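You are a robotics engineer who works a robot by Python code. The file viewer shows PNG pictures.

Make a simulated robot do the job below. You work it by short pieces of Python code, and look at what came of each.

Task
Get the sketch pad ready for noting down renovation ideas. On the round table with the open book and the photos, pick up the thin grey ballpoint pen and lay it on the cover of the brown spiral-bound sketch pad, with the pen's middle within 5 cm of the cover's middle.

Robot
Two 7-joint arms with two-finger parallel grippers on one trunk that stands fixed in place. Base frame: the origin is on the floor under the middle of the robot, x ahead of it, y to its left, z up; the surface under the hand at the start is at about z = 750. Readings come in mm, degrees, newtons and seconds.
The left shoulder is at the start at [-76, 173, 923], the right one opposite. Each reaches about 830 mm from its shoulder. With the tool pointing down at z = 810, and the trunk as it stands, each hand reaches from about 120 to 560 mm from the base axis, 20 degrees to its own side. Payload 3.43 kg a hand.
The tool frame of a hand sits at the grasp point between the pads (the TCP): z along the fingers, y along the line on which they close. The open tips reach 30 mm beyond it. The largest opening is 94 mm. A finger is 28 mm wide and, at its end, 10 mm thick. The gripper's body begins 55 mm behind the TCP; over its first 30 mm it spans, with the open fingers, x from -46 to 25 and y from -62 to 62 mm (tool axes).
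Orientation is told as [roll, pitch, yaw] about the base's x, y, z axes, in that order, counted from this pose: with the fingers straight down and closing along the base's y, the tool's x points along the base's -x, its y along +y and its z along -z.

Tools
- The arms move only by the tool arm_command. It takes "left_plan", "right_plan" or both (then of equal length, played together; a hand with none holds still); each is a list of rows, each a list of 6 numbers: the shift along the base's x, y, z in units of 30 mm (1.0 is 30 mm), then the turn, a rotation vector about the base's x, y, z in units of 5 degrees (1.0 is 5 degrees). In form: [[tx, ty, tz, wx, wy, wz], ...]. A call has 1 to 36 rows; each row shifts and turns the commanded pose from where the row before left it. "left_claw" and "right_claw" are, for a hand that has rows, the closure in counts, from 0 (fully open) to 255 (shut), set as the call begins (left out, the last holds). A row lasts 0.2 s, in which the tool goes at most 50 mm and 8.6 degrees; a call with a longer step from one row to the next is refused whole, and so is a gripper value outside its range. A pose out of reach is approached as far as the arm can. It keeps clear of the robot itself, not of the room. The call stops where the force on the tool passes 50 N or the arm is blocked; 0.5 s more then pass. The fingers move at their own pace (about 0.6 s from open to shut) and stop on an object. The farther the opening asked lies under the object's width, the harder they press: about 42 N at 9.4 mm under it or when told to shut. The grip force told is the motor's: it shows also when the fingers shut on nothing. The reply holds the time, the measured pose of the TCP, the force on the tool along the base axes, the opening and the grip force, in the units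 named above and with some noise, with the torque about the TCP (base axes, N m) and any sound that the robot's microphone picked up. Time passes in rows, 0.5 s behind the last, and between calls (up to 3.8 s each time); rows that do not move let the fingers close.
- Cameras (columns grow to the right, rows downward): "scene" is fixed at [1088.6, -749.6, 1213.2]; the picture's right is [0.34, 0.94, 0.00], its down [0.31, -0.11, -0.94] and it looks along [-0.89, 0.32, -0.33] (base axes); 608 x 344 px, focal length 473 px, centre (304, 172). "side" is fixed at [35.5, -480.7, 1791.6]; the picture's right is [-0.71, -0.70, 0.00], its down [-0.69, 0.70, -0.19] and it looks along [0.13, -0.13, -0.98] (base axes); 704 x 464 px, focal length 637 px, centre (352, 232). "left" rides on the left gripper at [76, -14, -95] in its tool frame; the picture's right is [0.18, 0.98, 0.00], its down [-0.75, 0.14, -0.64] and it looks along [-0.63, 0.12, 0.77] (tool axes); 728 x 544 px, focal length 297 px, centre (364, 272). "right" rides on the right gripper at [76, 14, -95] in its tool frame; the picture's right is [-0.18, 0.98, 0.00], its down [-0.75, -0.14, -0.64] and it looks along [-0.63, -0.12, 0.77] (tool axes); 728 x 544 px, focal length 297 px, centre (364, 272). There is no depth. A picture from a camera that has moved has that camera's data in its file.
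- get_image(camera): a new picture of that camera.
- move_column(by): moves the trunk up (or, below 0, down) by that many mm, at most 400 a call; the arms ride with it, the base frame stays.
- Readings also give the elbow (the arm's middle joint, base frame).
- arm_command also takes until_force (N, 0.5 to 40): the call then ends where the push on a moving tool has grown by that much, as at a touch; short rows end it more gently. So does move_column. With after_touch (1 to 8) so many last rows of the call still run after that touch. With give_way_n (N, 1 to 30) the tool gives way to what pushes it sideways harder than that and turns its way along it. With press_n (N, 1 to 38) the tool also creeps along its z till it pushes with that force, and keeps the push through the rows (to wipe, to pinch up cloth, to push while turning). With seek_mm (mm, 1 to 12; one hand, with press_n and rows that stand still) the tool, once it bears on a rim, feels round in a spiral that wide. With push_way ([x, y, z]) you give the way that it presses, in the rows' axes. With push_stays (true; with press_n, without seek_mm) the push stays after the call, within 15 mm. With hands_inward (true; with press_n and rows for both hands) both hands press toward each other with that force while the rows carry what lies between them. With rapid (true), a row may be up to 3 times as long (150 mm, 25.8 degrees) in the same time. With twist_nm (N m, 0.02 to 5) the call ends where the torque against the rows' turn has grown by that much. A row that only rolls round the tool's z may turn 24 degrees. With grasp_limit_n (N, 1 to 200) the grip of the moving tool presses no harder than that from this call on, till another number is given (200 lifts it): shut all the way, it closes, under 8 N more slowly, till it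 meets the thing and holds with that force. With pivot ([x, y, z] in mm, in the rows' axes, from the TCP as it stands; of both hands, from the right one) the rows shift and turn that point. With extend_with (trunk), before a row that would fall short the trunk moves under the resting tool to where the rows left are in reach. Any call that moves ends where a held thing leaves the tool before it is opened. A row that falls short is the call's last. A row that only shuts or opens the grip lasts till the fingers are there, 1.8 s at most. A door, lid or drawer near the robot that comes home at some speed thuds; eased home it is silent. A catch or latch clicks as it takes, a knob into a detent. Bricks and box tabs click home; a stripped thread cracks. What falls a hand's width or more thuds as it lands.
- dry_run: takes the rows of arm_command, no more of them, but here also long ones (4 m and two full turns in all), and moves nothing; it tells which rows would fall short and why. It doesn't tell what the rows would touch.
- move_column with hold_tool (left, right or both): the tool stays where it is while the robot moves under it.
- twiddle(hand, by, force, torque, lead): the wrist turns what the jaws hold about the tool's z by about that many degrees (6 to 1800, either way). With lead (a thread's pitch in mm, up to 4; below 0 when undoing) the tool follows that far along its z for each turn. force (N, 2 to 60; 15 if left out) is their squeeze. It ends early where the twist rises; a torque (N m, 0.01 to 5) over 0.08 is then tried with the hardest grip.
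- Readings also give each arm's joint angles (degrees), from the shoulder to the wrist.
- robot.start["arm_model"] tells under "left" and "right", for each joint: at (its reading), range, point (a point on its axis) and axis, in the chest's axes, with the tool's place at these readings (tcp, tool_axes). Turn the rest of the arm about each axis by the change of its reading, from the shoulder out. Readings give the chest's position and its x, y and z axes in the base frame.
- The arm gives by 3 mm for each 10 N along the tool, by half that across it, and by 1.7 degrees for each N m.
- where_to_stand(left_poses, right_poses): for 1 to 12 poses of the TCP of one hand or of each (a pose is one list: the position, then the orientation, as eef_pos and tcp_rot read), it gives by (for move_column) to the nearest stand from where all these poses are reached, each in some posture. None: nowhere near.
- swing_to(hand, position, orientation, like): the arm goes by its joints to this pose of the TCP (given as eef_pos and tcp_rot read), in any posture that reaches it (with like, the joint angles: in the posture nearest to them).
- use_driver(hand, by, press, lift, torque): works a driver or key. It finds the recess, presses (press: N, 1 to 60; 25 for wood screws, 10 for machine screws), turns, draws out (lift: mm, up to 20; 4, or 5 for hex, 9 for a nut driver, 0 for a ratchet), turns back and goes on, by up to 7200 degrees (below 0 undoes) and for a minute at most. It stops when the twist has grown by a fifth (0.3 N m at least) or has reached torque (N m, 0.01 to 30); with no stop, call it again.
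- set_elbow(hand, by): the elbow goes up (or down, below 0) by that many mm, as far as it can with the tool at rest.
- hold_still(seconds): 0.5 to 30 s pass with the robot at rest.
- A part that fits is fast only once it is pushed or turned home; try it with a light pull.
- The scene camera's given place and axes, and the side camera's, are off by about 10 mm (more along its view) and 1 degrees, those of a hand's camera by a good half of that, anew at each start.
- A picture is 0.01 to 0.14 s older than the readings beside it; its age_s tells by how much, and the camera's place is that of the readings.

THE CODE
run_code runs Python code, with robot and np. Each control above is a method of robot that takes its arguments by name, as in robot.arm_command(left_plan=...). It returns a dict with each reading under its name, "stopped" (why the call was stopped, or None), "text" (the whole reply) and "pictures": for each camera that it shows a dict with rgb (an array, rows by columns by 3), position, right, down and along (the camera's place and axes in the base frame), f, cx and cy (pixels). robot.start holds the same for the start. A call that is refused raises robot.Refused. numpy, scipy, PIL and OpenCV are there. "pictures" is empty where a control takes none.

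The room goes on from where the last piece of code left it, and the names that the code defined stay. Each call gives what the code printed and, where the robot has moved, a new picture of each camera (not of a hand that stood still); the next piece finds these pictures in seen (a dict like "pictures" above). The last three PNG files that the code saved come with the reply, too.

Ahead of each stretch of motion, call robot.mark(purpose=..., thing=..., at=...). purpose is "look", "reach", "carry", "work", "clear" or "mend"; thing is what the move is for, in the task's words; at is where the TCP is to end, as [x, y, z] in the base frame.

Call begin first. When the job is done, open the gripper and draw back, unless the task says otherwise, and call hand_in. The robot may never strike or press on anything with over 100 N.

Request:
begin()

```text
The code runs in /workdir/runs/start0.
t: 0.0
left_eef_pos: [362.6, -31.2, 1057.3]
left_tcp_rot: [0.0, -0.1, 0.1]
left_contact_force: [0.0, -0.4, 0.4]
left_ft_torque: [0.01, 0.01, 0.01]
left_grip_width: 94.2
left_finger_force: 0.2
left_joint angles: [-43.3, 33.2, -2.3, 50.5, -21.1, 100.8, 36.3]
left_elbow: [124.5, 126.5, 1172.1]
right_eef_pos: [40.9, -525.6, 985.4]
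right_tcp_rot: [0.0, 0.0, 0.0]
right_contact_force: [-0.4, -0.5, 0.1]
right_ft_torque: [0.0, 0.01, -0.01]
right_grip_width: 93.8
right_finger_force: 0.1
right_joint angles: [53.3, -15.7, -15.0, 98.7, -1.4, 74.1, -70.3]
right_elbow: [-56.1, -247.9, 1237.7]
trunk travel left (down, up): [-200.0, 135.0]
chest position: [-106.8, 0.8, 927.7]
chest axes: [[0.9831, 0.0004, -0.183], [-0.0004, 1.0, 0.0], [0.183, 0.0001, 0.9831]]
at 0 s; pictures: scene, right, left, side
```

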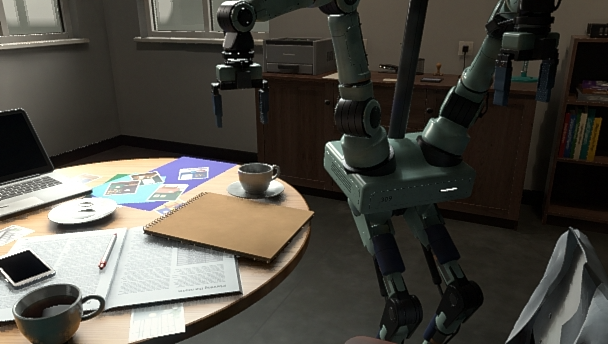

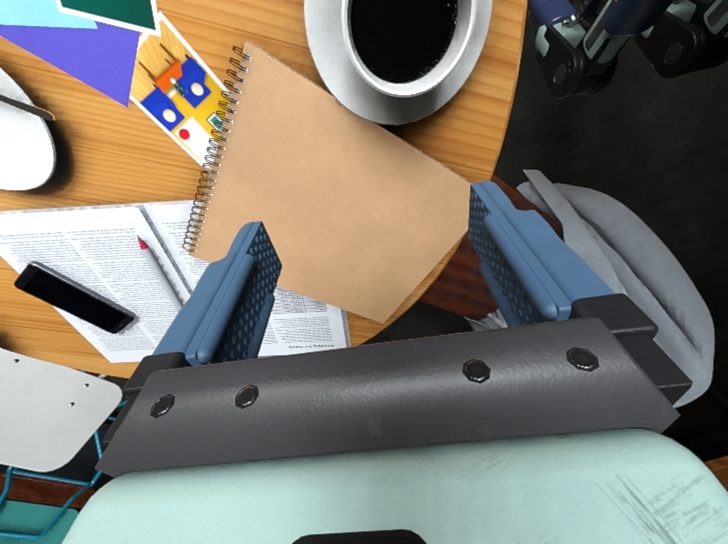

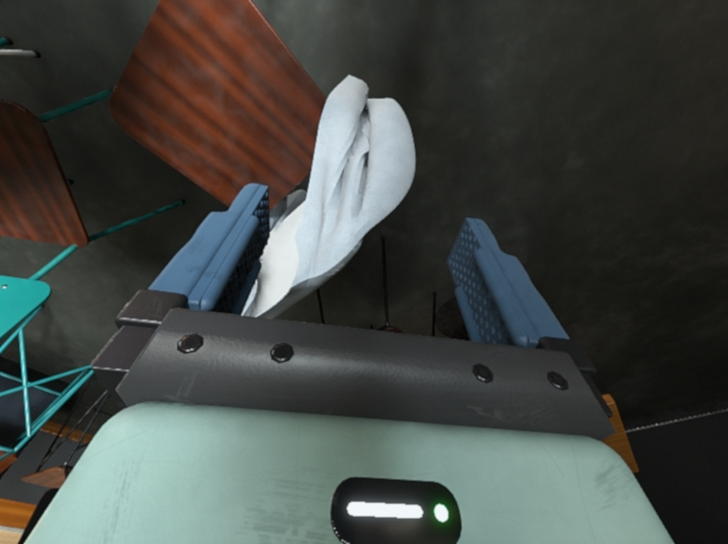

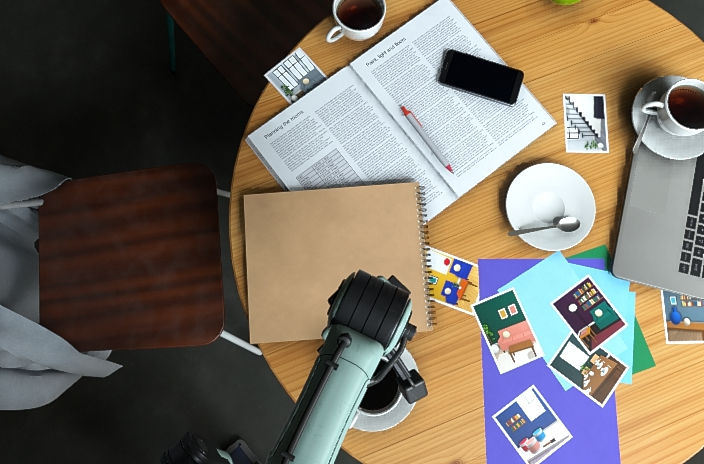

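```python
from PIL import Image
import numpy as np
P=robot.start['pictures']
for k,v in P.items():
    print(k,{a:(np.round(b,3).tolist() if a!='rgb' else b.shape) for a,b in v.items()})
def crop(p,box,s,name):
    im=Image.fromarray(np.asarray(p['rgb']).astype('uint8')).crop(box)
    im=im.resize((im.width*s,im.height*s),Image.BICUBIC); im.save(name)
crop(P['side'],(360,70,500,210),7,'a.png')
crop(P['scene'],(60,210,160,290),9,'b.png')
crop(P['right'],(90,190,250,350),6,'c.png')
print(robot.start.keys())
print(robot.start['arm_model'])
```

```text
scene {'position': [1088.6, -749.6, 1213.2], 'right': [0.337, 0.941, 0.0], 'down': [0.314, -0.112, -0.943], 'along': [-0.888, 0.318, -0.334], 'f': 472.6, 'cx': 304.0, 'cy': 172.0, 'age_s': 0.049, 'rgb': (344, 608, 3)}
right {'position': [-35.8, -511.5, 1081.2], 'right': [0.184, 0.983, -0.001], 'down': [0.753, -0.14, 0.643], 'along': [0.632, -0.119, -0.766], 'f': 297.2, 'cx': 364.0, 'cy': 272.0, 'age_s': 0.031, 'rgb': (544, 728, 3)}
left {'position': [285.9, -46.0, 1152.4], 'right': [-0.185, 0.983, -0.001], 'down': [0.754, 0.142, 0.642], 'along': [0.631, 0.118, -0.767], 'f': 297.2, 'cx': 364.0, 'cy': 272.0, 'age_s': 0.032, 'rgb': (544, 728, 3)}
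side {'position': [35.5, -480.7, 1791.6], 'right': [-0.712, -0.702, 0.0], 'down': [-0.69, 0.699, -0.187], 'along': [0.131, -0.133, -0.982], 'f': 637.4, 'cx': 352.0, 'cy': 232.0, 'age_s': 0.038, 'rgb': (464, 704, 3)}
dict_keys(['stopped', 'text', 't', 'left_eef_pos', 'left_tcp_rot', 'left_contact_force', 'left_ft_torque', 'left_grip_width', 'left_finger_force', 'left_joint angles', 'left_elbow', 'right_eef_pos', 'right_tcp_rot', 'right_contact_force', 'right_ft_torque', 'right_grip_width', 'right_finger_force', 'right_joint angles', 'right_elbow', 'trunk travel left (down, up)', 'chest position', 'chest axes', 'pictures', 'arm_model'])
{'left': {'at': [-43.3, 33.21, -2.25, 50.52, -21.12, 100.77, 36.34], 'range': [[-129.0, 129.0], [-84.0, 118.0], [-147.0, 147.0], [2.0, 147.0], [-164.0, 164.0], [-115.0, 115.0], [-172.0, 172.0]], 'point': [[30.0, 119.2, -148.5], [30.0, 173.4, 0.0], [68.6, 167.1, 88.5], [181.1, 127.4, 283.3], [248.5, 86.0, 347.1], [399.0, -31.8, 413.7], [411.9, -31.8, 344.8]], 'axis': [[0.0, 0.3429, 0.9394], [0.6858, 0.6837, -0.2496], [-0.3986, 0.0659, -0.9148], [0.6613, 0.7117, -0.2369], [-0.7439, 0.5817, -0.329], [0.5822, 0.8058, 0.1084], [-0.1834, 0.0002, 0.983]], 'slides': [False, False, False, False, False, False, False], 'tcp': [436.6, -31.8, 212.1], 'tool_axes': [[-0.983, -0.0005, -0.1834], [-0.0005, 1.0, -0.0003], [0.1834, -0.0002, -0.983]]}, 'right': {'at': [53.31, -15.71, -14.97, 98.67, -1.37, 74.12, -70.29], 'range': [[-129.0, 129.0], [-84.0, 118.0], [-147.0, 147.0], [2.0, 147.0], [-164.0, 164.0], [-115.0, 115.0], [-172.0, 172.0]], 'point': [[30.0, -119.2, -148.5], [30.0, -173.4, 0.0], [14.4, -185.6, 94.7], [-9.8, -247.3, 313.3], [21.5, -343.0, 327.3], [96.2, -526.2, 284.9], [109.0, -526.2, 216.1]], 'axis': [[0.0, 0.3429, -0.9394], [0.8019, 0.5613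, 0.2049], [-0.1618, -0.1262, 0.9787], [0.9232, 0.331, 0.1953], [0.369, -0.9054, -0.2098], [0.9255, 0.3373, 0.1723], [0.183, 0.0001, -0.9831]], 'slides': [False, False, False, False, False, False, False], 'tcp': [133.7, -526.2, 83.3], 'tool_axes': [[-0.9831, -0.0001, -0.183], [-0.0001, 1.0, 0.0001], [0.183, 0.0001, -0.9831]]}}
at 0 s; pictures: a.png, b.png, c.png
```

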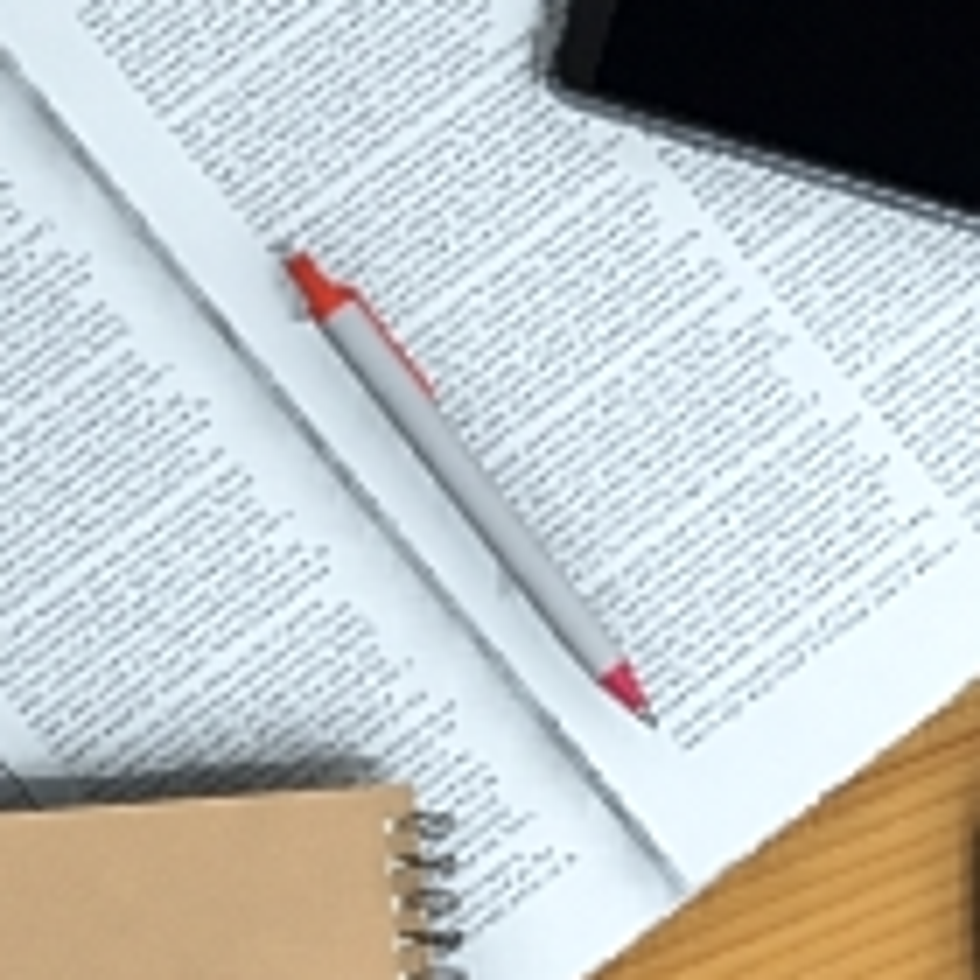

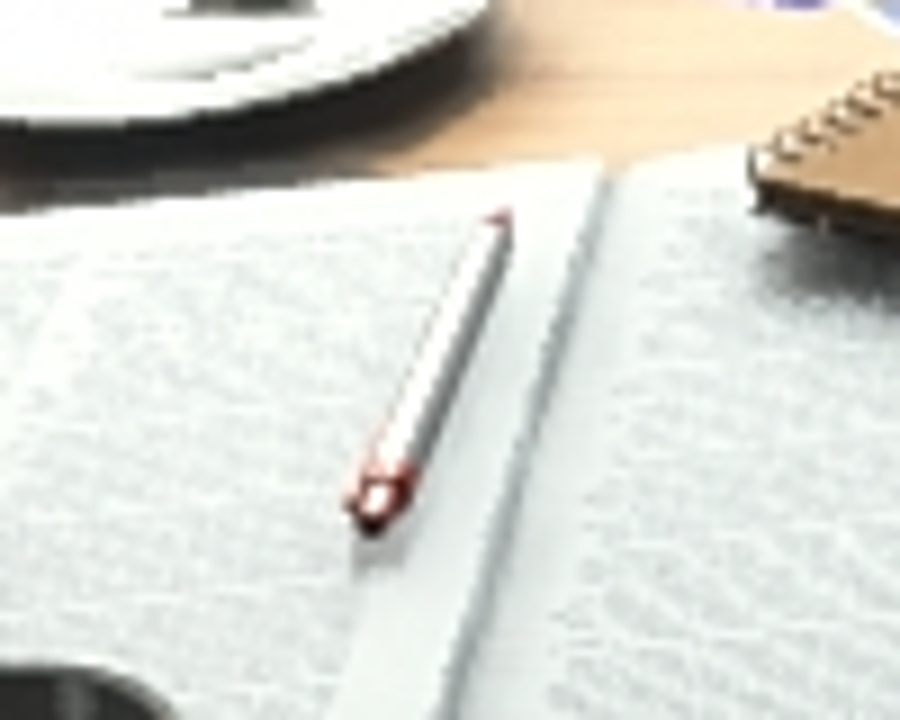

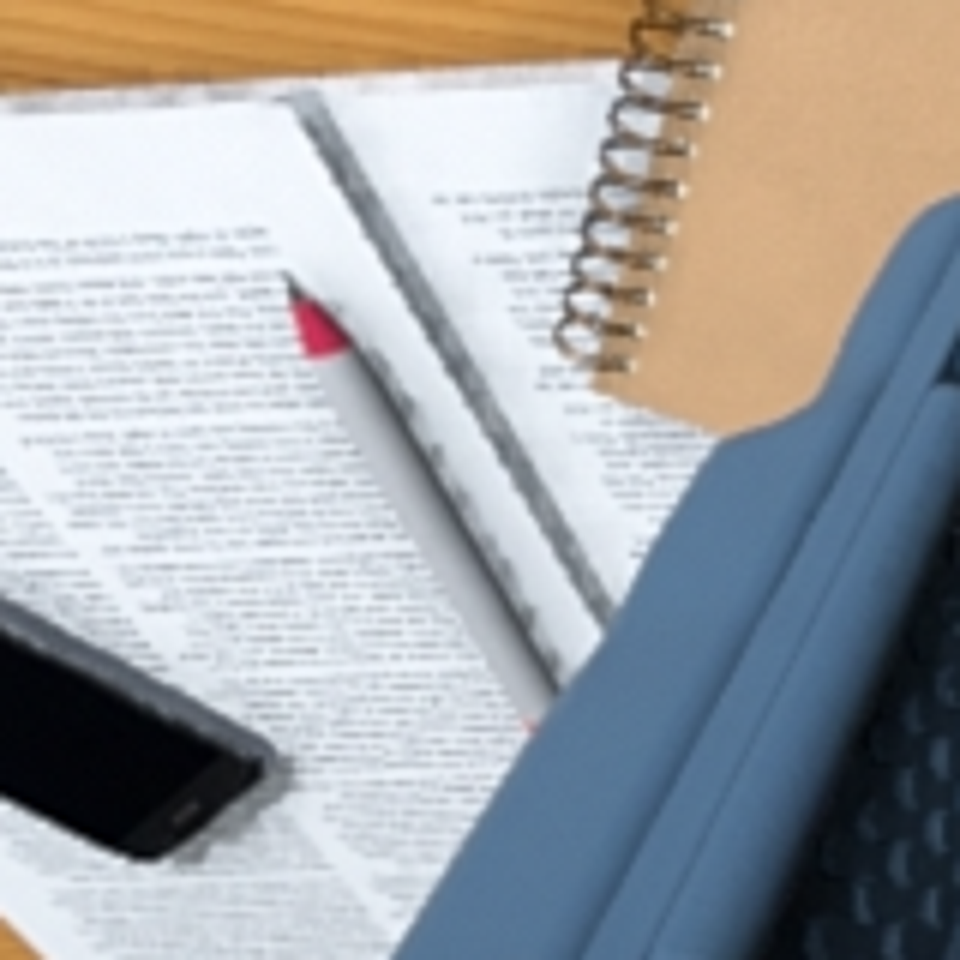

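```python
def ray(p,u,v):
    d=np.array(p['along'])+np.array(p['right'])*(u-p['cx'])/p['f']+np.array(p['down'])*(v-p['cy'])/p['f']
    return np.array(p['position'],float),d/np.linalg.norm(d)
def tri(*rs):
    A=np.zeros((3,3));b=np.zeros(3)
    for o,d in rs:
        M=np.eye(3)-np.outer(d,d);A+=M;b+=M@o
    x=np.linalg.solve(A,b)
    return np.round(x,1),[round(float(np.linalg.norm(np.cross(x-o,d))),1) for o,d in rs]
def onz(p,u,v,z):
    o,d=ray(p,u,v);return np.round(o+d*(z-o[2])/d[2],1)
def proj(p,x):
    r=np.array(x)-np.array(p['position']);z=r@np.array(p['along'])
    return np.array([p['cx']+p['f']*(r@np.array(p['right']))/z,p['cy']+p['f']*(r@np.array(p['down']))/z])
S,C,R=P['side'],P['scene'],P['right']
print('tip',tri(ray(S,453.6,173.1),ray(R,137.5,235.3),ray(C,115.9,233.3)),tri(ray(S,453.6,173.1),ray(R,137.5,235.3)))
print('button',tri(ray(S,401.9,106.7),ray(C,101.3,266.7)))
print('c1',tri(ray(S,244,195),ray(C,271,260),ray(R,385,322)))
print('c2',tri(ray(S,418,182),ray(C,144,228),ray(R,189,254)))
print('c3',tri(ray(S,428,331),ray(C,207,193),ray(R,247,42)))
print('c4',tri(ray(S,250,343),ray(C,314,212)))
crop(S,(0,0,704,464),2,'a.png');crop(C,(0,100,340,344),4,'b.png');crop(R,(0,0,728,400),2,'c.png')
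```

```text
tip (array([ 117.7, -819.1,  764.6]), [9.7, 10.1, 2.5]) (array([ 113.7, -809.8,  780. ]), [8.7, 8.7])
button (array([ 264.4, -837.8,  767.4]), [4.3, 4.3])
c1 (array([ 340.6, -543.9,  764.3]), [6.5, 3.2, 4.1])
c2 (array([ 147.6, -761.7,  779.5]), [9.6, 1.8, 8.5])
c3 (array([ -33.9, -602.4,  766.7]), [14.3, 4.7, 10.7])
c4 (array([ 160. , -385.1,  763.5]), [7.0, 7.0])
at 0 s; pictures: a.png, b.png, c.png
```

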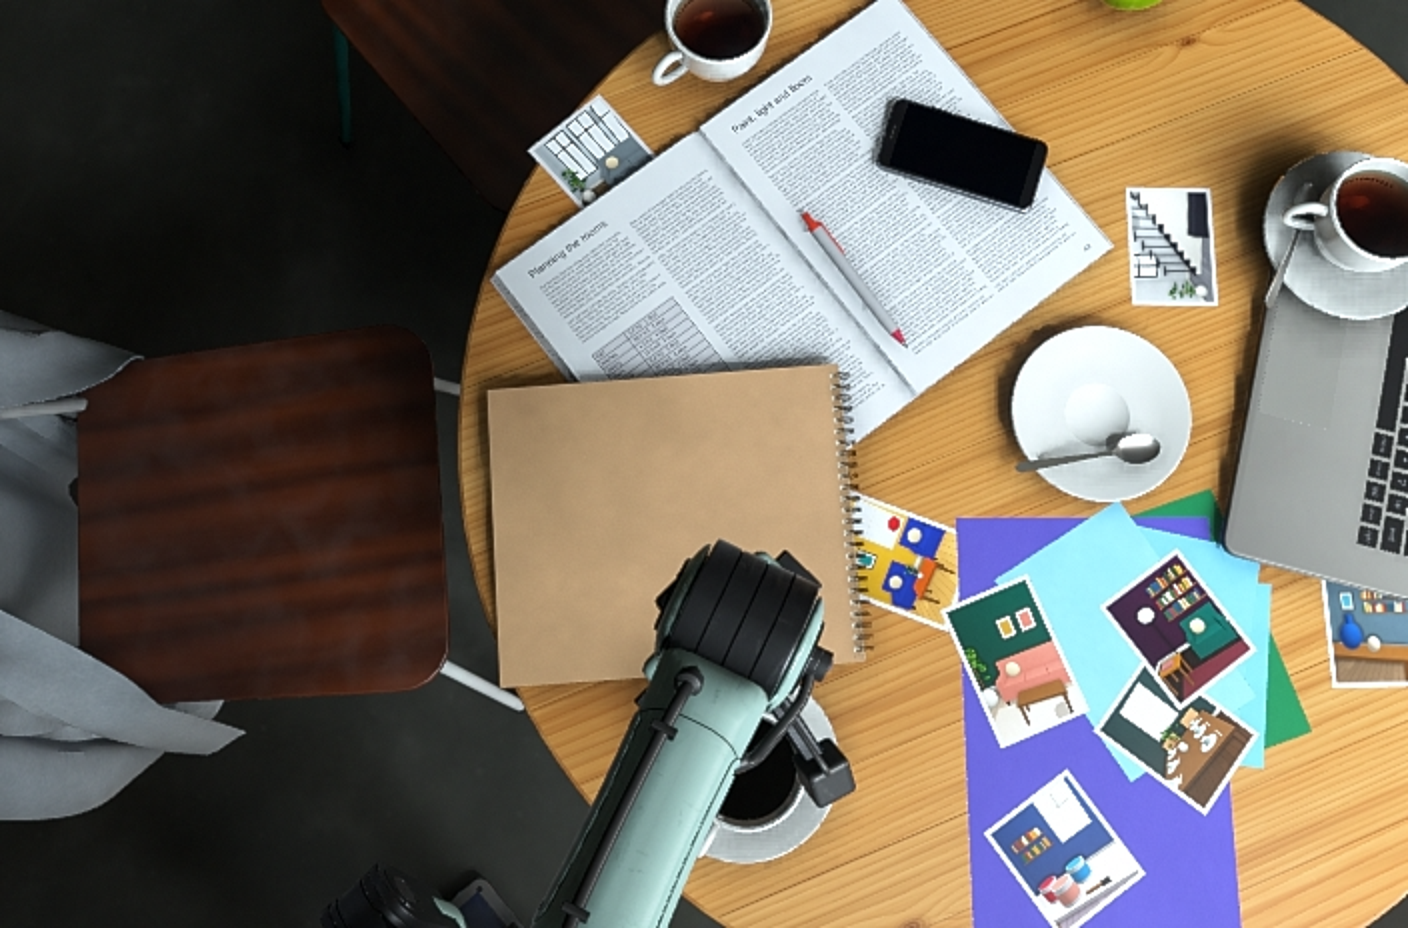

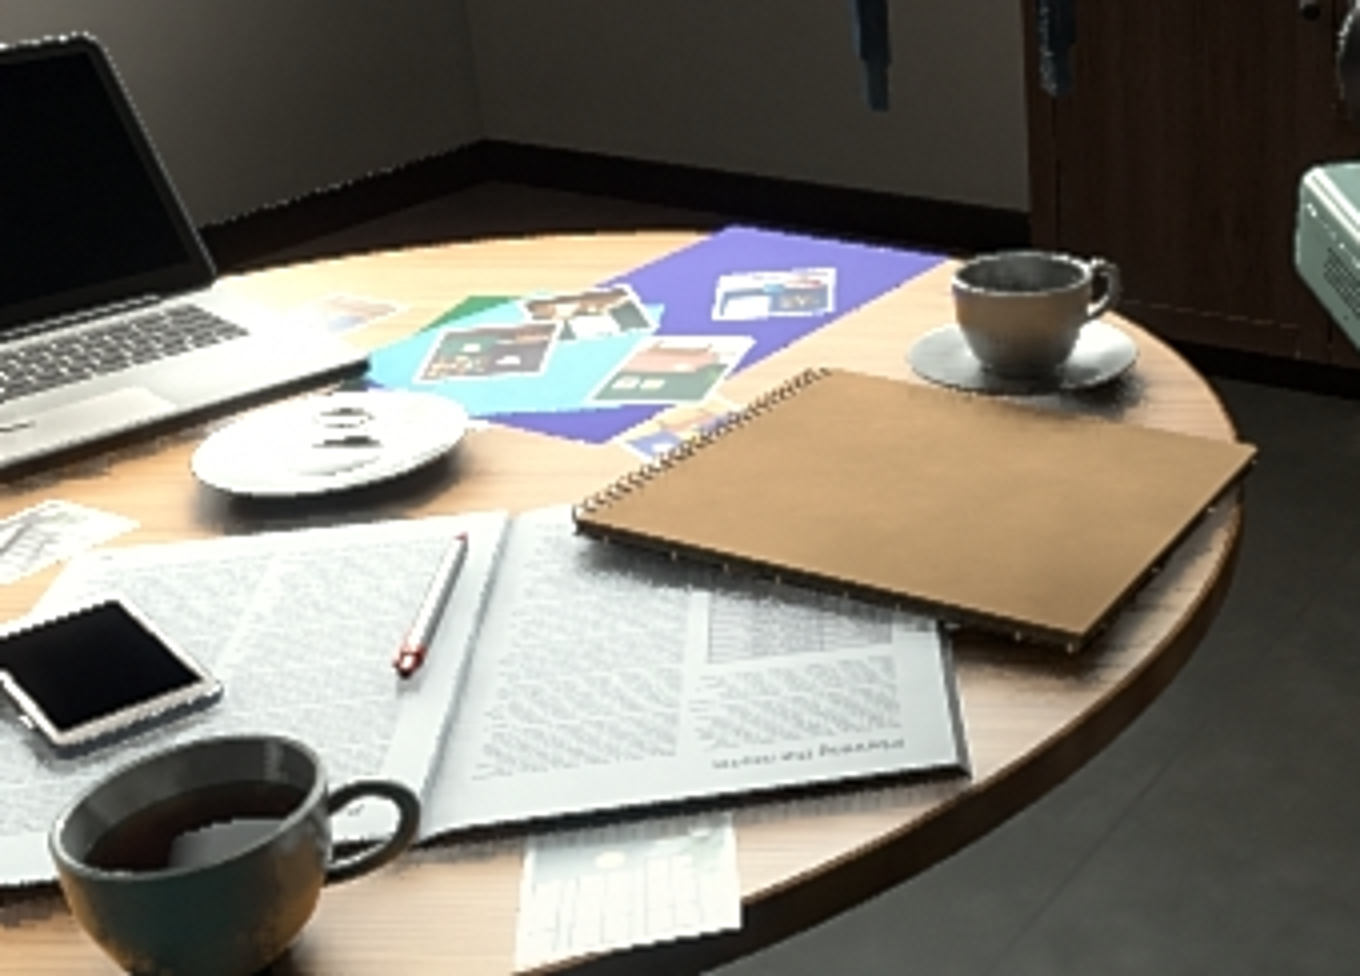

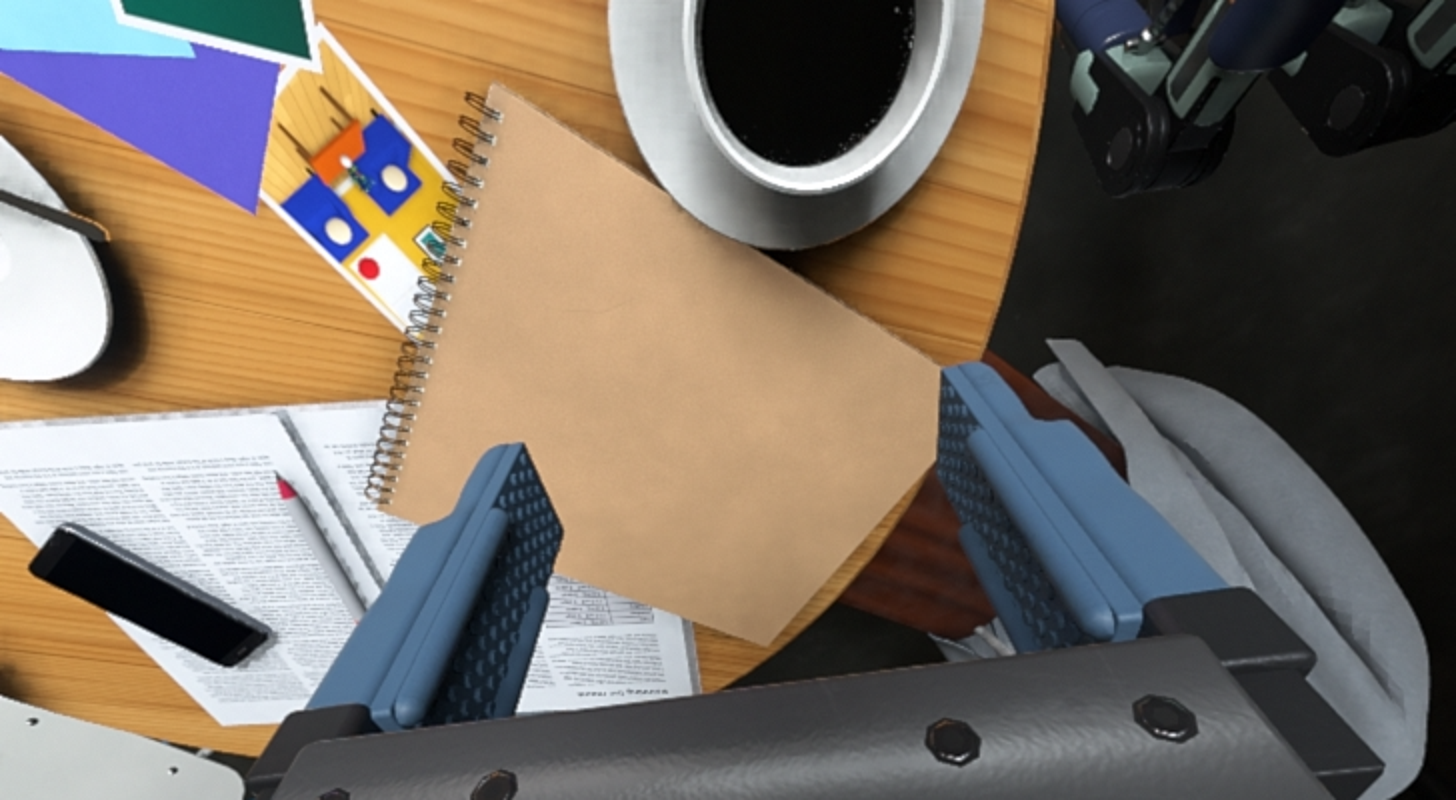

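```python
from scipy.spatial.transform import Rotation as Ro
R0=np.diag([-1.,1,-1])
def rot(rpy): return Ro.from_euler('xyz',rpy,degrees=True).as_matrix()@R0
def rpy(M): return Ro.from_matrix(M@R0.T).as_euler('xyz',degrees=True)
G=np.array([185,-827,766.])
for r,p,y in [(0,0,-7),(0,-20,-7),(0,-35,-7),(0,-50,-7),(-5,-35,-7),(-10,-30,-7),(-10,-40,-7),(-15,-20,-7),(-15,-30,-7),(-20,0,-7),(-25,0,-7),(0,-30,-25),(0,-30,-37),(0,-25,-68)]:
    M=rot([r,p,y]); tcp=G-25*M[:,2]
    try:
        o=robot.where_to_stand(right_poses=[list(tcp)+[r,p,y]])
        print((r,p,y),M[:,2].round(2),o['text'])
    except Exception as e: print((r,p,y),e)
```

```text
(0, 0, -7) [ 0.  0. -1.] by: None
(0, -20, -7) [ 0.34 -0.04 -0.94] by: None
(0, -35, -7) [ 0.57 -0.07 -0.82] by: None
(0, -50, -7) [ 0.76 -0.09 -0.64] by: None
(-5, -35, -7) [ 0.56 -0.16 -0.82] by: None
(-10, -30, -7) [ 0.47 -0.23 -0.85] by: None
(-10, -40, -7) [ 0.61 -0.25 -0.75] by: None
(-15, -20, -7) [ 0.3  -0.3  -0.91] by: None
(-15, -30, -7) [ 0.45 -0.32 -0.84] by: None
(-20, 0, -7) [-0.04 -0.34 -0.94] by: None
(-25, 0, -7) [-0.05 -0.42 -0.91] by: None
(0, -30, -25) [ 0.45 -0.21 -0.87] by: None
(0, -30, -37) [ 0.4  -0.3  -0.87] by: None
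(0, -25, -68) [ 0.16 -0.39 -0.91] by: None
at 0 s; pictures: scene, side
```

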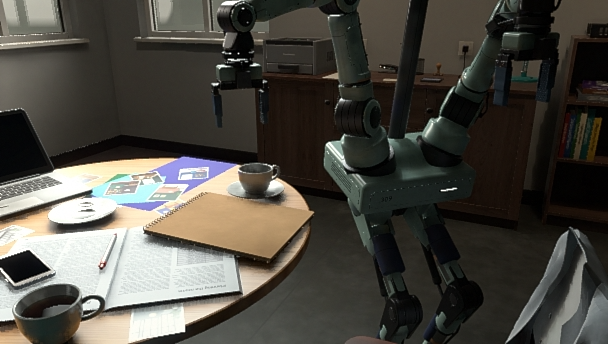

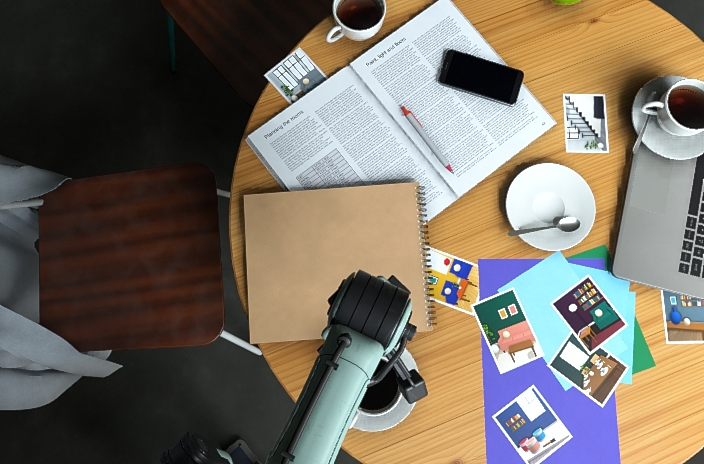

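```python
AM=robot.start['arm_model']['right']
q0=np.array(AM['at']);PT=np.array(AM['point']);AX=np.array(AM['axis']);AX/=np.linalg.norm(AX,axis=1)[:,None]
CP=np.array(robot.start['chest position']);CA=np.array(robot.start['chest axes']).T
def fk(q,cp=None,ca=None,full=False):
    cp=CP if cp is None else cp; ca=CA if ca is None else ca
    Rm=np.eye(3);t=np.zeros(3);pts=[]
    for i in range(7):
        pts.append(cp+ca@(Rm@PT[i]+t))
        Ri=Ro.from_rotvec(AX[i]*np.radians(q[i]-q0[i])).as_matrix()
        t=t+Rm@(PT[i]-Ri@PT[i]);Rm=Rm@Ri
    p=cp+ca@(Rm@np.array(AM['tcp'])+t);M=ca@Rm@np.array(AM['tool_axes']).T
    return (p,M,np.array(pts)) if full else (p,M)
print(fk(q0,full=True))
for e in [2,5,10,15,20,30,40,50]:
    q=q0.copy();q[3]=e;_,_,pts=fk(q,full=True);print(e,np.linalg.norm(pts[5]-pts[1]).round(1))
p0=np.array(robot.start['right_eef_pos']);M0=rot(robot.start['right_tcp_rot'])
def rows(pa,Ma,pb,Mb,n):
    w=Ro.from_matrix(Mb@Ma.T).as_rotvec(degrees=True)
    return [list((np.array(pb)-pa)/30/n)+list(w/5/n)]*n
for r,p,y in [(0,0,-7),(-15,-30,-7),(-30,-20,-7)]:
    M=rot([r,p,y]); tcp=G-25*M[:,2]
    o=robot.dry_run(right_plan=rows(p0,M0,tcp,M,20)); print((r,p,y),tcp,o['text'])
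```

```text
(array([  40.09485, -525.33819,  985.12513]), array([[-9.99974570e-01, -4.80010000e-04, -4.00000000e-08],
       [-5.11540000e-04,  9.99999970e-01,  7.48900000e-05],
       [ 9.31654753e-19,  1.16610000e-04, -9.99974610e-01]]), array([[-104.43482, -118.40285,  776.21965],
       [ -77.23764, -172.588  ,  922.21   ],
       [ -75.23902, -184.78477, 1018.16437],
       [ -59.00156, -246.47259, 1237.49863],
       [ -25.63025, -342.15867, 1245.53413],
       [  40.1214 , -525.33303, 1190.18059],
       [  40.11468, -525.33479, 1120.20091]]))
2 621.1
5 622.5
10 623.8
15 624.0
20 622.9
30 617.3
40 606.9
50 592.0
(0, 0, -7) [ 185. -827.  791.] right hand would fall short: row 15, 16, 17, 18, 19, 20 (row 15: the arm is stretched; short by 13.0 mm and 0.0 degrees; no clear posture reaches the last pose from here; with extend_with the robot looks for a place from which the rows are in reach)
(-15, -30, -7) [ 173.80447816 -819.10629449  786.91290759] every row is in reach
(-30, -20, -7) [ 179.17360887 -813.69073631  786.34494203] every row is in reach
at 0 s; pictures: scene, side
```

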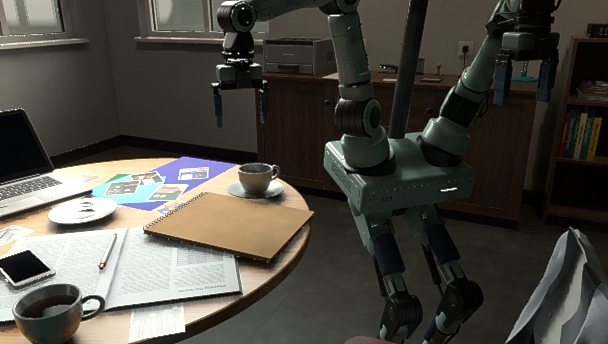

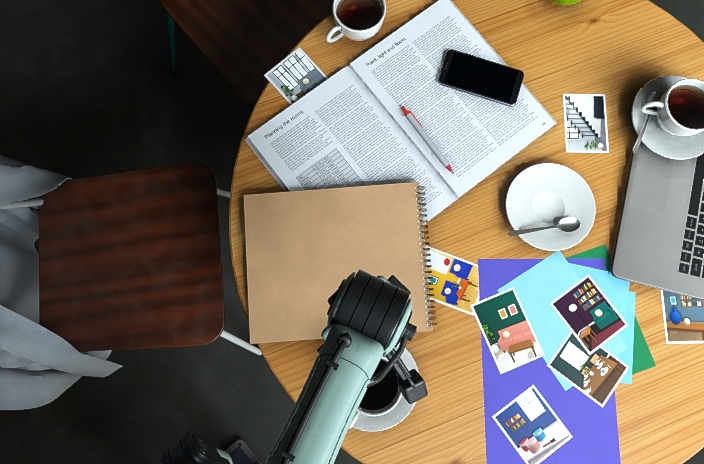

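```python
from PIL import ImageDraw
def tiles(p,pts,name,h=12,s=10,cols=5):
    im=Image.fromarray(np.asarray(p['rgb']).astype('uint8'))
    W=2*h*s;n=len(pts);out=Image.new('RGB',(cols*(W+6),((n+cols-1)//cols)*(W+6)))
    for i,(k,(u,v)) in enumerate(pts.items()):
        t=im.transform((W,W),Image.EXTENT,(u-h,v-h,u+h,v+h),Image.BICUBIC)
        d=ImageDraw.Draw(t);c=W/2
        for a,b in [(-25,-6),(6,25)]:
            d.line([c+a,c,c+b,c],fill=(0,255,0));d.line([c,c+a,c,c+b],fill=(0,255,0))
        d.rectangle([0,0,150,13],fill=(0,0,0));d.text((2,1),f'{k} {u:.1f},{v:.1f}',fill=(255,255,0))
        out.paste(t,((i%cols)*(W+6),(i//cols)*(W+6)))
    out.save(name)
oS={'tip':(453.6,173.1),'btn':(401.9,106.7),'c1':(244,195.3),'c2':(418.5,182.3),'c3':(432,330.5),'c4':(250,343),'purp':(478.5,259.5),'gut':(457.5,198),'bk1':(247,137),'ph1':(471,305),'ph2':(513.5,288),'lb':(498,290),'cone':(447.5,166),'red':(446.5,262),'spoon':(508.5,233.5)}
oR={'tip':(137.5,235.3),'c1':(385,323),'c2':(188.5,254),'c3':(246.5,41),'purp':(128,106.5),'gut':(140.5,205.5),'ph1':(160,36),'ph2':(58,12),'lb':(97,29),'cone':(144.5,248.5),'red':(184.5,134.5),'spoon':(54,118),'fL1':(262,222),'fL2':(281.5,266),'fR1':(470.5,184),'fR2':(468.5,232)}
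oC={'tip':(115.9,233.3),'btn':(101.3,266.2),'c1':(270.5,259),'c2':(144,228.5),'c3':(207,192),'c4':(314,211.5),'purp':(150.5,211),'gut':(127.5,228.5),'bk1':(240,291.5),'ph1':(175,200.5),'ph2':(145,201.5)}
tiles(S,oS,'a.png');tiles(R,oR,'b.png');tiles(C,oC,'c.png')
```

```text
at 0 s; pictures: a.png, b.png, c.png
```

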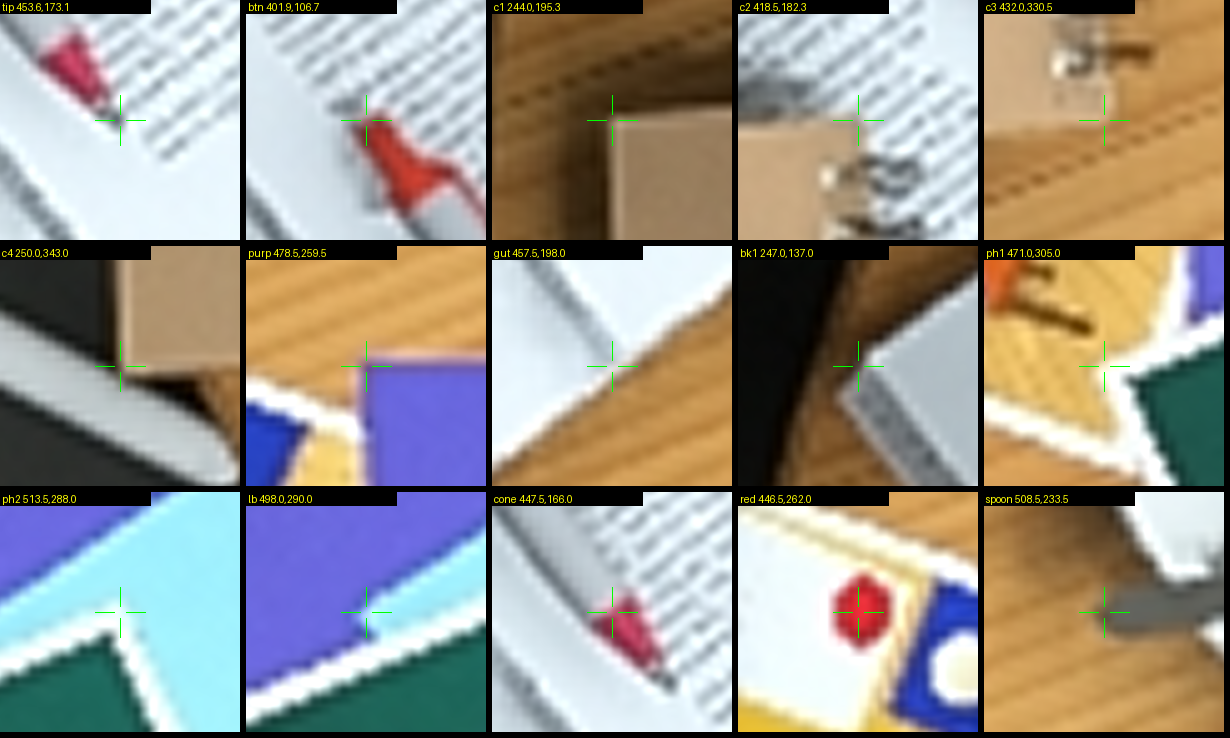

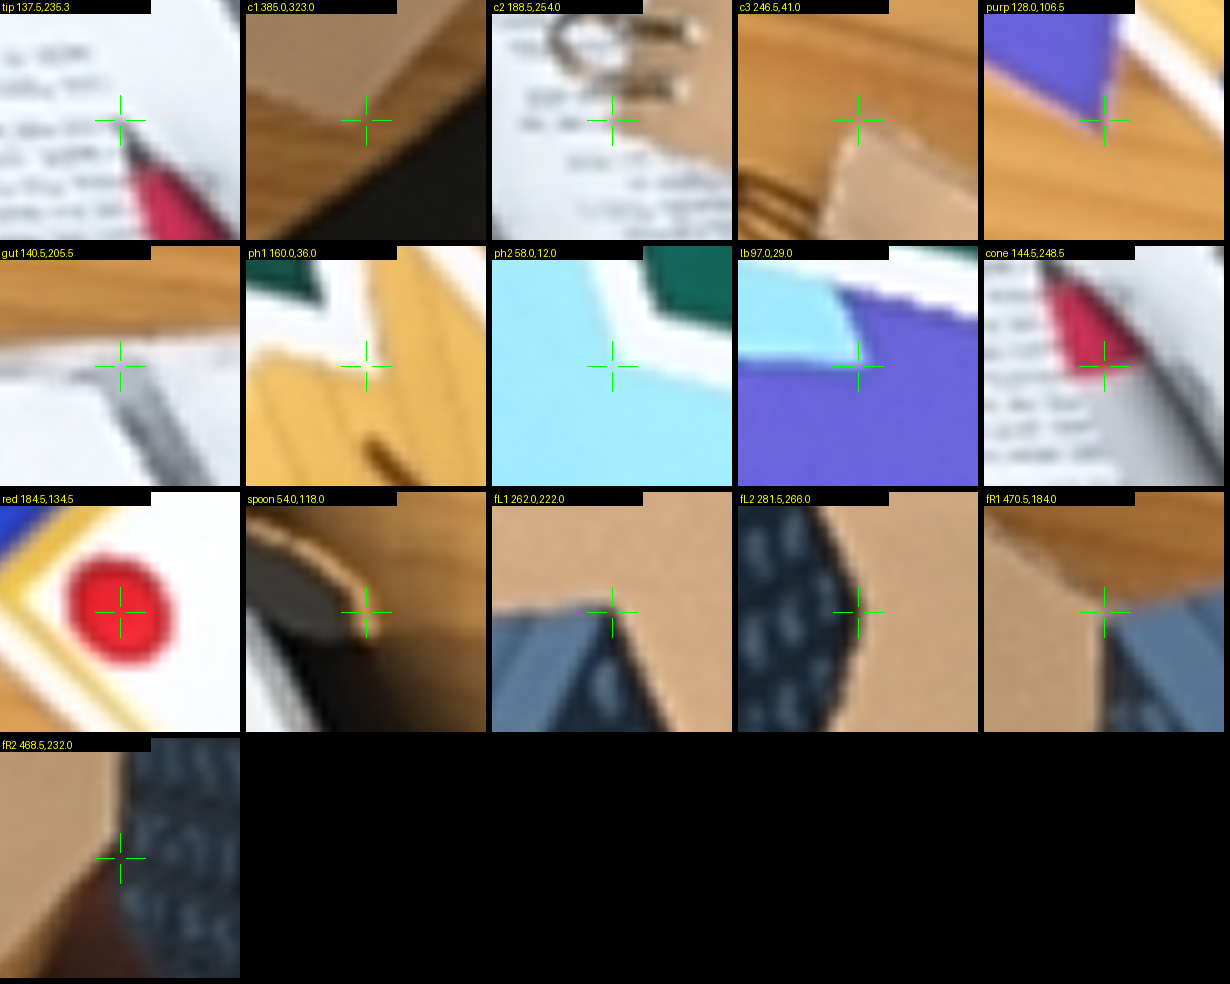

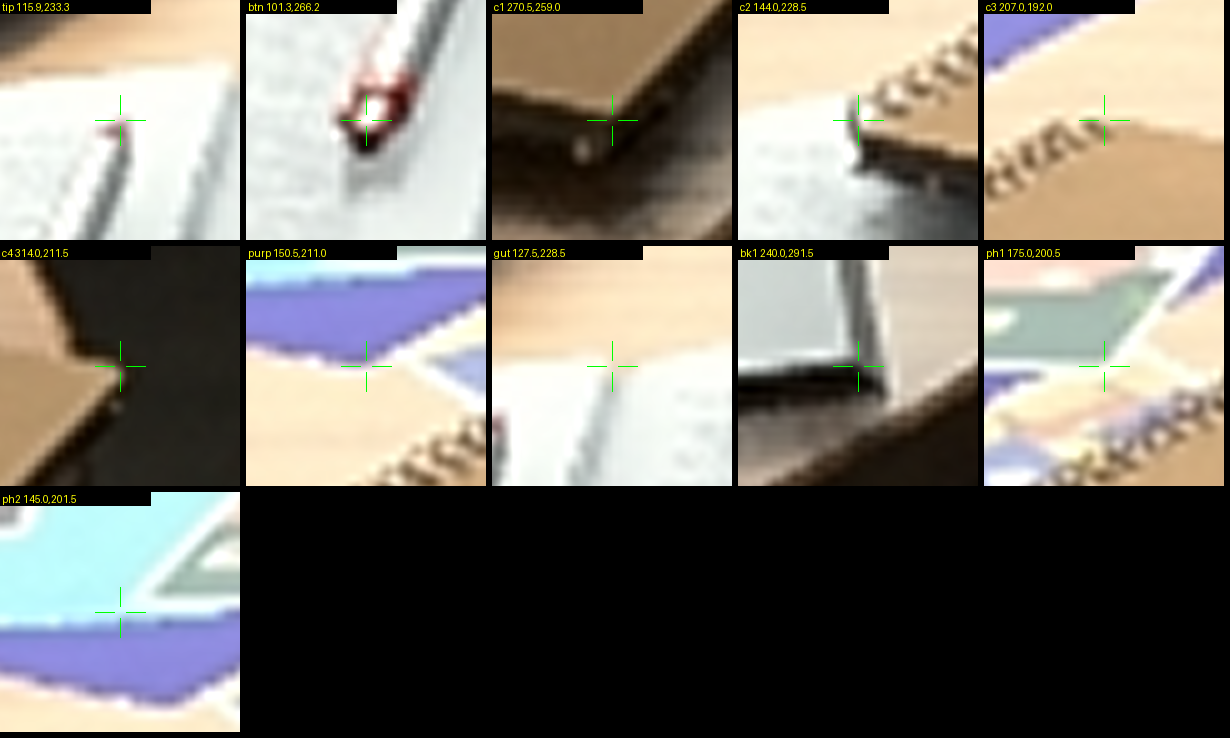

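```python
from scipy.optimize import least_squares
oS={'tip':(453.8,173.4),'btn':(402.2,106.6),'c1':(243.8,195.1),'c2':(418.8,182.3),'c3':(433,330.7),'c4':(250,344.2),'purp':(478,258.6),'gut':(458,198),'bk1':(247.5,136.3),'ph1':(470.7,305),'ph2':(513.4,287.5),'lb':(497,290),'red':(446.7,262),'spoon':(508,233.7)}
oR={'tip':(137.4,235.1),'c1':(383.8,323.5),'c2':(188.3,254.5),'c3':(246.5,41),'purp':(127.7,107.8),'gut':(140.5,205.5),'ph1':(162,37.8),'ph2':(58.3,12),'lb':(98.3,29),'red':(184.5,134.2),'spoon':(55,119),'fL1':(262,221.3),'fR1':(470.5,184.5)}
oC={'tip':(116,233.3),'btn':(101.5,266.0),'c1':(270.5,258.5),'c2':(143.8,229.7),'c3':(206.5,191.7),'c4':(314.7,211.5),'purp':(150.3,211),'gut':(127.5,229),'bk1':(239.5,290.8),'ph2':(144.5,201.3),'fLs':(219.5,127.3),'fRs':(264,123.7)}
def camM(p):
    M=np.array([p['right'],p['down'],p['along']]).T
    U,_,V=np.linalg.svd(M);return U@V
def adj(p,e):
    M=camM(p);q=dict(p);q['position']=np.array(p['position'])+M@e[:3]
    M=M@Ro.from_rotvec(e[3:],degrees=True).as_matrix()
    q['right'],q['down'],q['along']=M.T;return q
fixed={'fL1':p0+M0@[14,-47,30],'fR1':p0+M0@[14,47,30],'fLs':p0+M0@[-7,-52,30],'fRs':p0+M0@[-7,52,30]}
views=[(S,0,oS),(C,1,oC),(R,2,oR)]
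def bundle(views,fixed):
    names=sorted({k for _,_,o in views for k in o if k not in fixed})
    x0=np.concatenate([np.zeros(18),[750]]+[tri(*[ray(p,*o[k]) for p,_,o in views if k in o])[0] for k in names])
    sig=np.array([6,6,12,.6,.6,.6]*2+[3.5,3.5,5,.4,.4,.4])
    def res(x):
        X=dict(zip(names,x[19:].reshape(-1,3)));X.update(fixed);r=list(x[:18]/sig)+[(x[18]-750)/4]
        for p,c,o in views:
            q=adj(p,x[6*c:6*c+6])
            for k,uv in o.items(): r+=list((proj(q,X[k])-uv)/(1.2 if k in fixed else .6))
        for k in ['purp','ph1','ph2','lb','red']: r.append((X[k][2]-x[18]-.5)/.6)
        r.append((X['tip'][2]-X['btn'][2])/2)
        return np.array(r)
    s=least_squares(res,x0,loss='soft_l1');x=s.x
    sd=np.sqrt(np.diag(np.linalg.inv(s.jac.T@s.jac)))
    print('cost',s.cost,'table',x[18].round(1));print(x[:18].reshape(3,6).round(2))
    X=dict(zip(names,x[19:].reshape(-1,3)))
    for i,k in enumerate(names): print(k,X[k].round(1),sd[19+3*i:22+3*i].round(1))
    return X,x[:18].reshape(3,6)
X,E=bundle(views,fixed)
d=X['btn']-X['tip'];print('len',np.linalg.norm(d),'yaw',np.degrees(np.arctan2(d[1],d[0])),'mid',(X['btn']+X['tip'])/2)
cs=np.array([X[k] for k in ['c1','c2','c3','c4']]);print('pad',cs.mean(0),np.linalg.svd(cs-cs.mean(0))[2][2],[np.linalg.norm(cs[i]-cs[i-1]).round(1) for i in range(4)])
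```

```text
cost 10.099975699018483 table 751.1
[[ 1.59 -0.04  1.68  0.12  0.71 -0.35]
 [-2.01  2.06 -2.77  0.12  0.1   0.75]
 [-2.31 -1.33  5.65  0.01  0.37  0.2 ]]
bk1 [ 406.3 -624.4  759.1] [3.6 2.9 2.7]
btn [ 255.8 -844.6  770.2] [3.  3.3 3.1]
c1 [ 333.8 -548.6  766.5] [3.1 2.4 2.5]
c2 [ 143.5 -766.4  778.5] [2.2 2.6 2.6]
c3 [ -39.3 -607.9  771.3] [1.4 1.6 2.8]
c4 [ 151.4 -389.   760.4] [2.5 2.  3.3]
gut [  80.6 -799.7  757.1] [2.2 2.8 2.9]
lb [ -69.9 -732.7  751.6] [1.9 2.3 2.8]
ph1 [ -55.  -683.8  751.6] [1.7 1.9 2.8]
ph2 [ -85.4 -756.6  751.5] [2.1 2.5 2.8]
purp [ -12.8 -748.7  751.7] [1.9 2.4 2.7]
red [  19.4 -708.5  751.6] [1.8 2.2 2.8]
spoon [ -18.1 -809.4  768.8] [2.  3.2 3.6]
tip [ 113.  -822.2  766.1] [2.4 2.9 2.9]
len 144.55815056980634 yaw -8.92849083823283 mid [ 184.41517647 -833.40280072  768.15138674]
pad [ 147.36251552 -577.99767617  769.17454277] [0.00536281 0.04781424 0.99884185] [np.float64(242.4), np.float64(289.4), np.float64(242.1), np.float64(290.6)]
at 0 s; pictures: none, as the robot has not moved
```

```python
mid=(X['btn']+X['tip'])/2;mid[2]=766.5;u=d/np.linalg.norm(d);u[2]=0
def ori(yaw,pitch,tilt): return (Ro.from_euler('z',yaw,degrees=True)*Ro.from_euler('x',-tilt,degrees=True)*Ro.from_euler('y',-pitch,degrees=True)).as_matrix()@R0
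SH=CP+CA@PT[1];corner=np.array([14,0,30.])
for s,pi,off,ti in [(25,35,10,3),(25,35,8,3),(25,35,6,3),(25,35,4,3),(20,35,10,3),(20,38,8,3),(20,40,7,3),(15,40,8,3),(25,40,6,3),(25,30,12,4)]:
    M=ori(-9-off,pi,ti);c=mid-s*u-[0,0,4];tcp=c-M@corner;pre=tcp-55*M[:,2]
    w=tcp-205*M[:,2]
    o=robot.dry_run(right_plan=rows(p0,M0,pre,M,12)+rows(pre,M,tcp,M,5)+rows(tcp,M,tcp+[0,10,50],M,4))
    print((s,pi,off,ti),tcp.round(0),np.linalg.norm(w-SH).round(1),o['text'][:150])
```

```text
(25, 35, 10, 3) [ 155. -826.  795.] 620.7 every row is in reach
(25, 35, 8, 3) [ 155. -826.  795.] 624.2 every row is in reach
(25, 35, 6, 3) [ 155. -826.  795.] 627.9 right hand would fall short: row 17 (row 17: the arm is stretched; short by 12.0 mm and 0.0 degrees; another posture of the arm reaches the last pose;
(25, 35, 4, 3) [ 155. -827.  795.] 631.6 right hand would fall short: row 15, 17 (row 15: the arm is stretched; short by 11.0 mm and 0.0 degrees; the last pose is in reach with the trunk move
(20, 35, 10, 3) [ 160. -827.  795.] 622.4 every row is in reach
(20, 38, 8, 3) [ 158. -827.  795.] 621.0 every row is in reach
(20, 40, 7, 3) [ 157. -826.  794.] 620.0 every row is in reach
(15, 40, 8, 3) [ 162. -827.  794.] 619.6 every row is in reach
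(25, 40, 6, 3) [ 152. -826.  794.] 620.5 every row is in reach
(25, 30, 12, 4) [ 158. -826.  795.] 624.3 every row is in reach
at 0 s; pictures: scene, side
```

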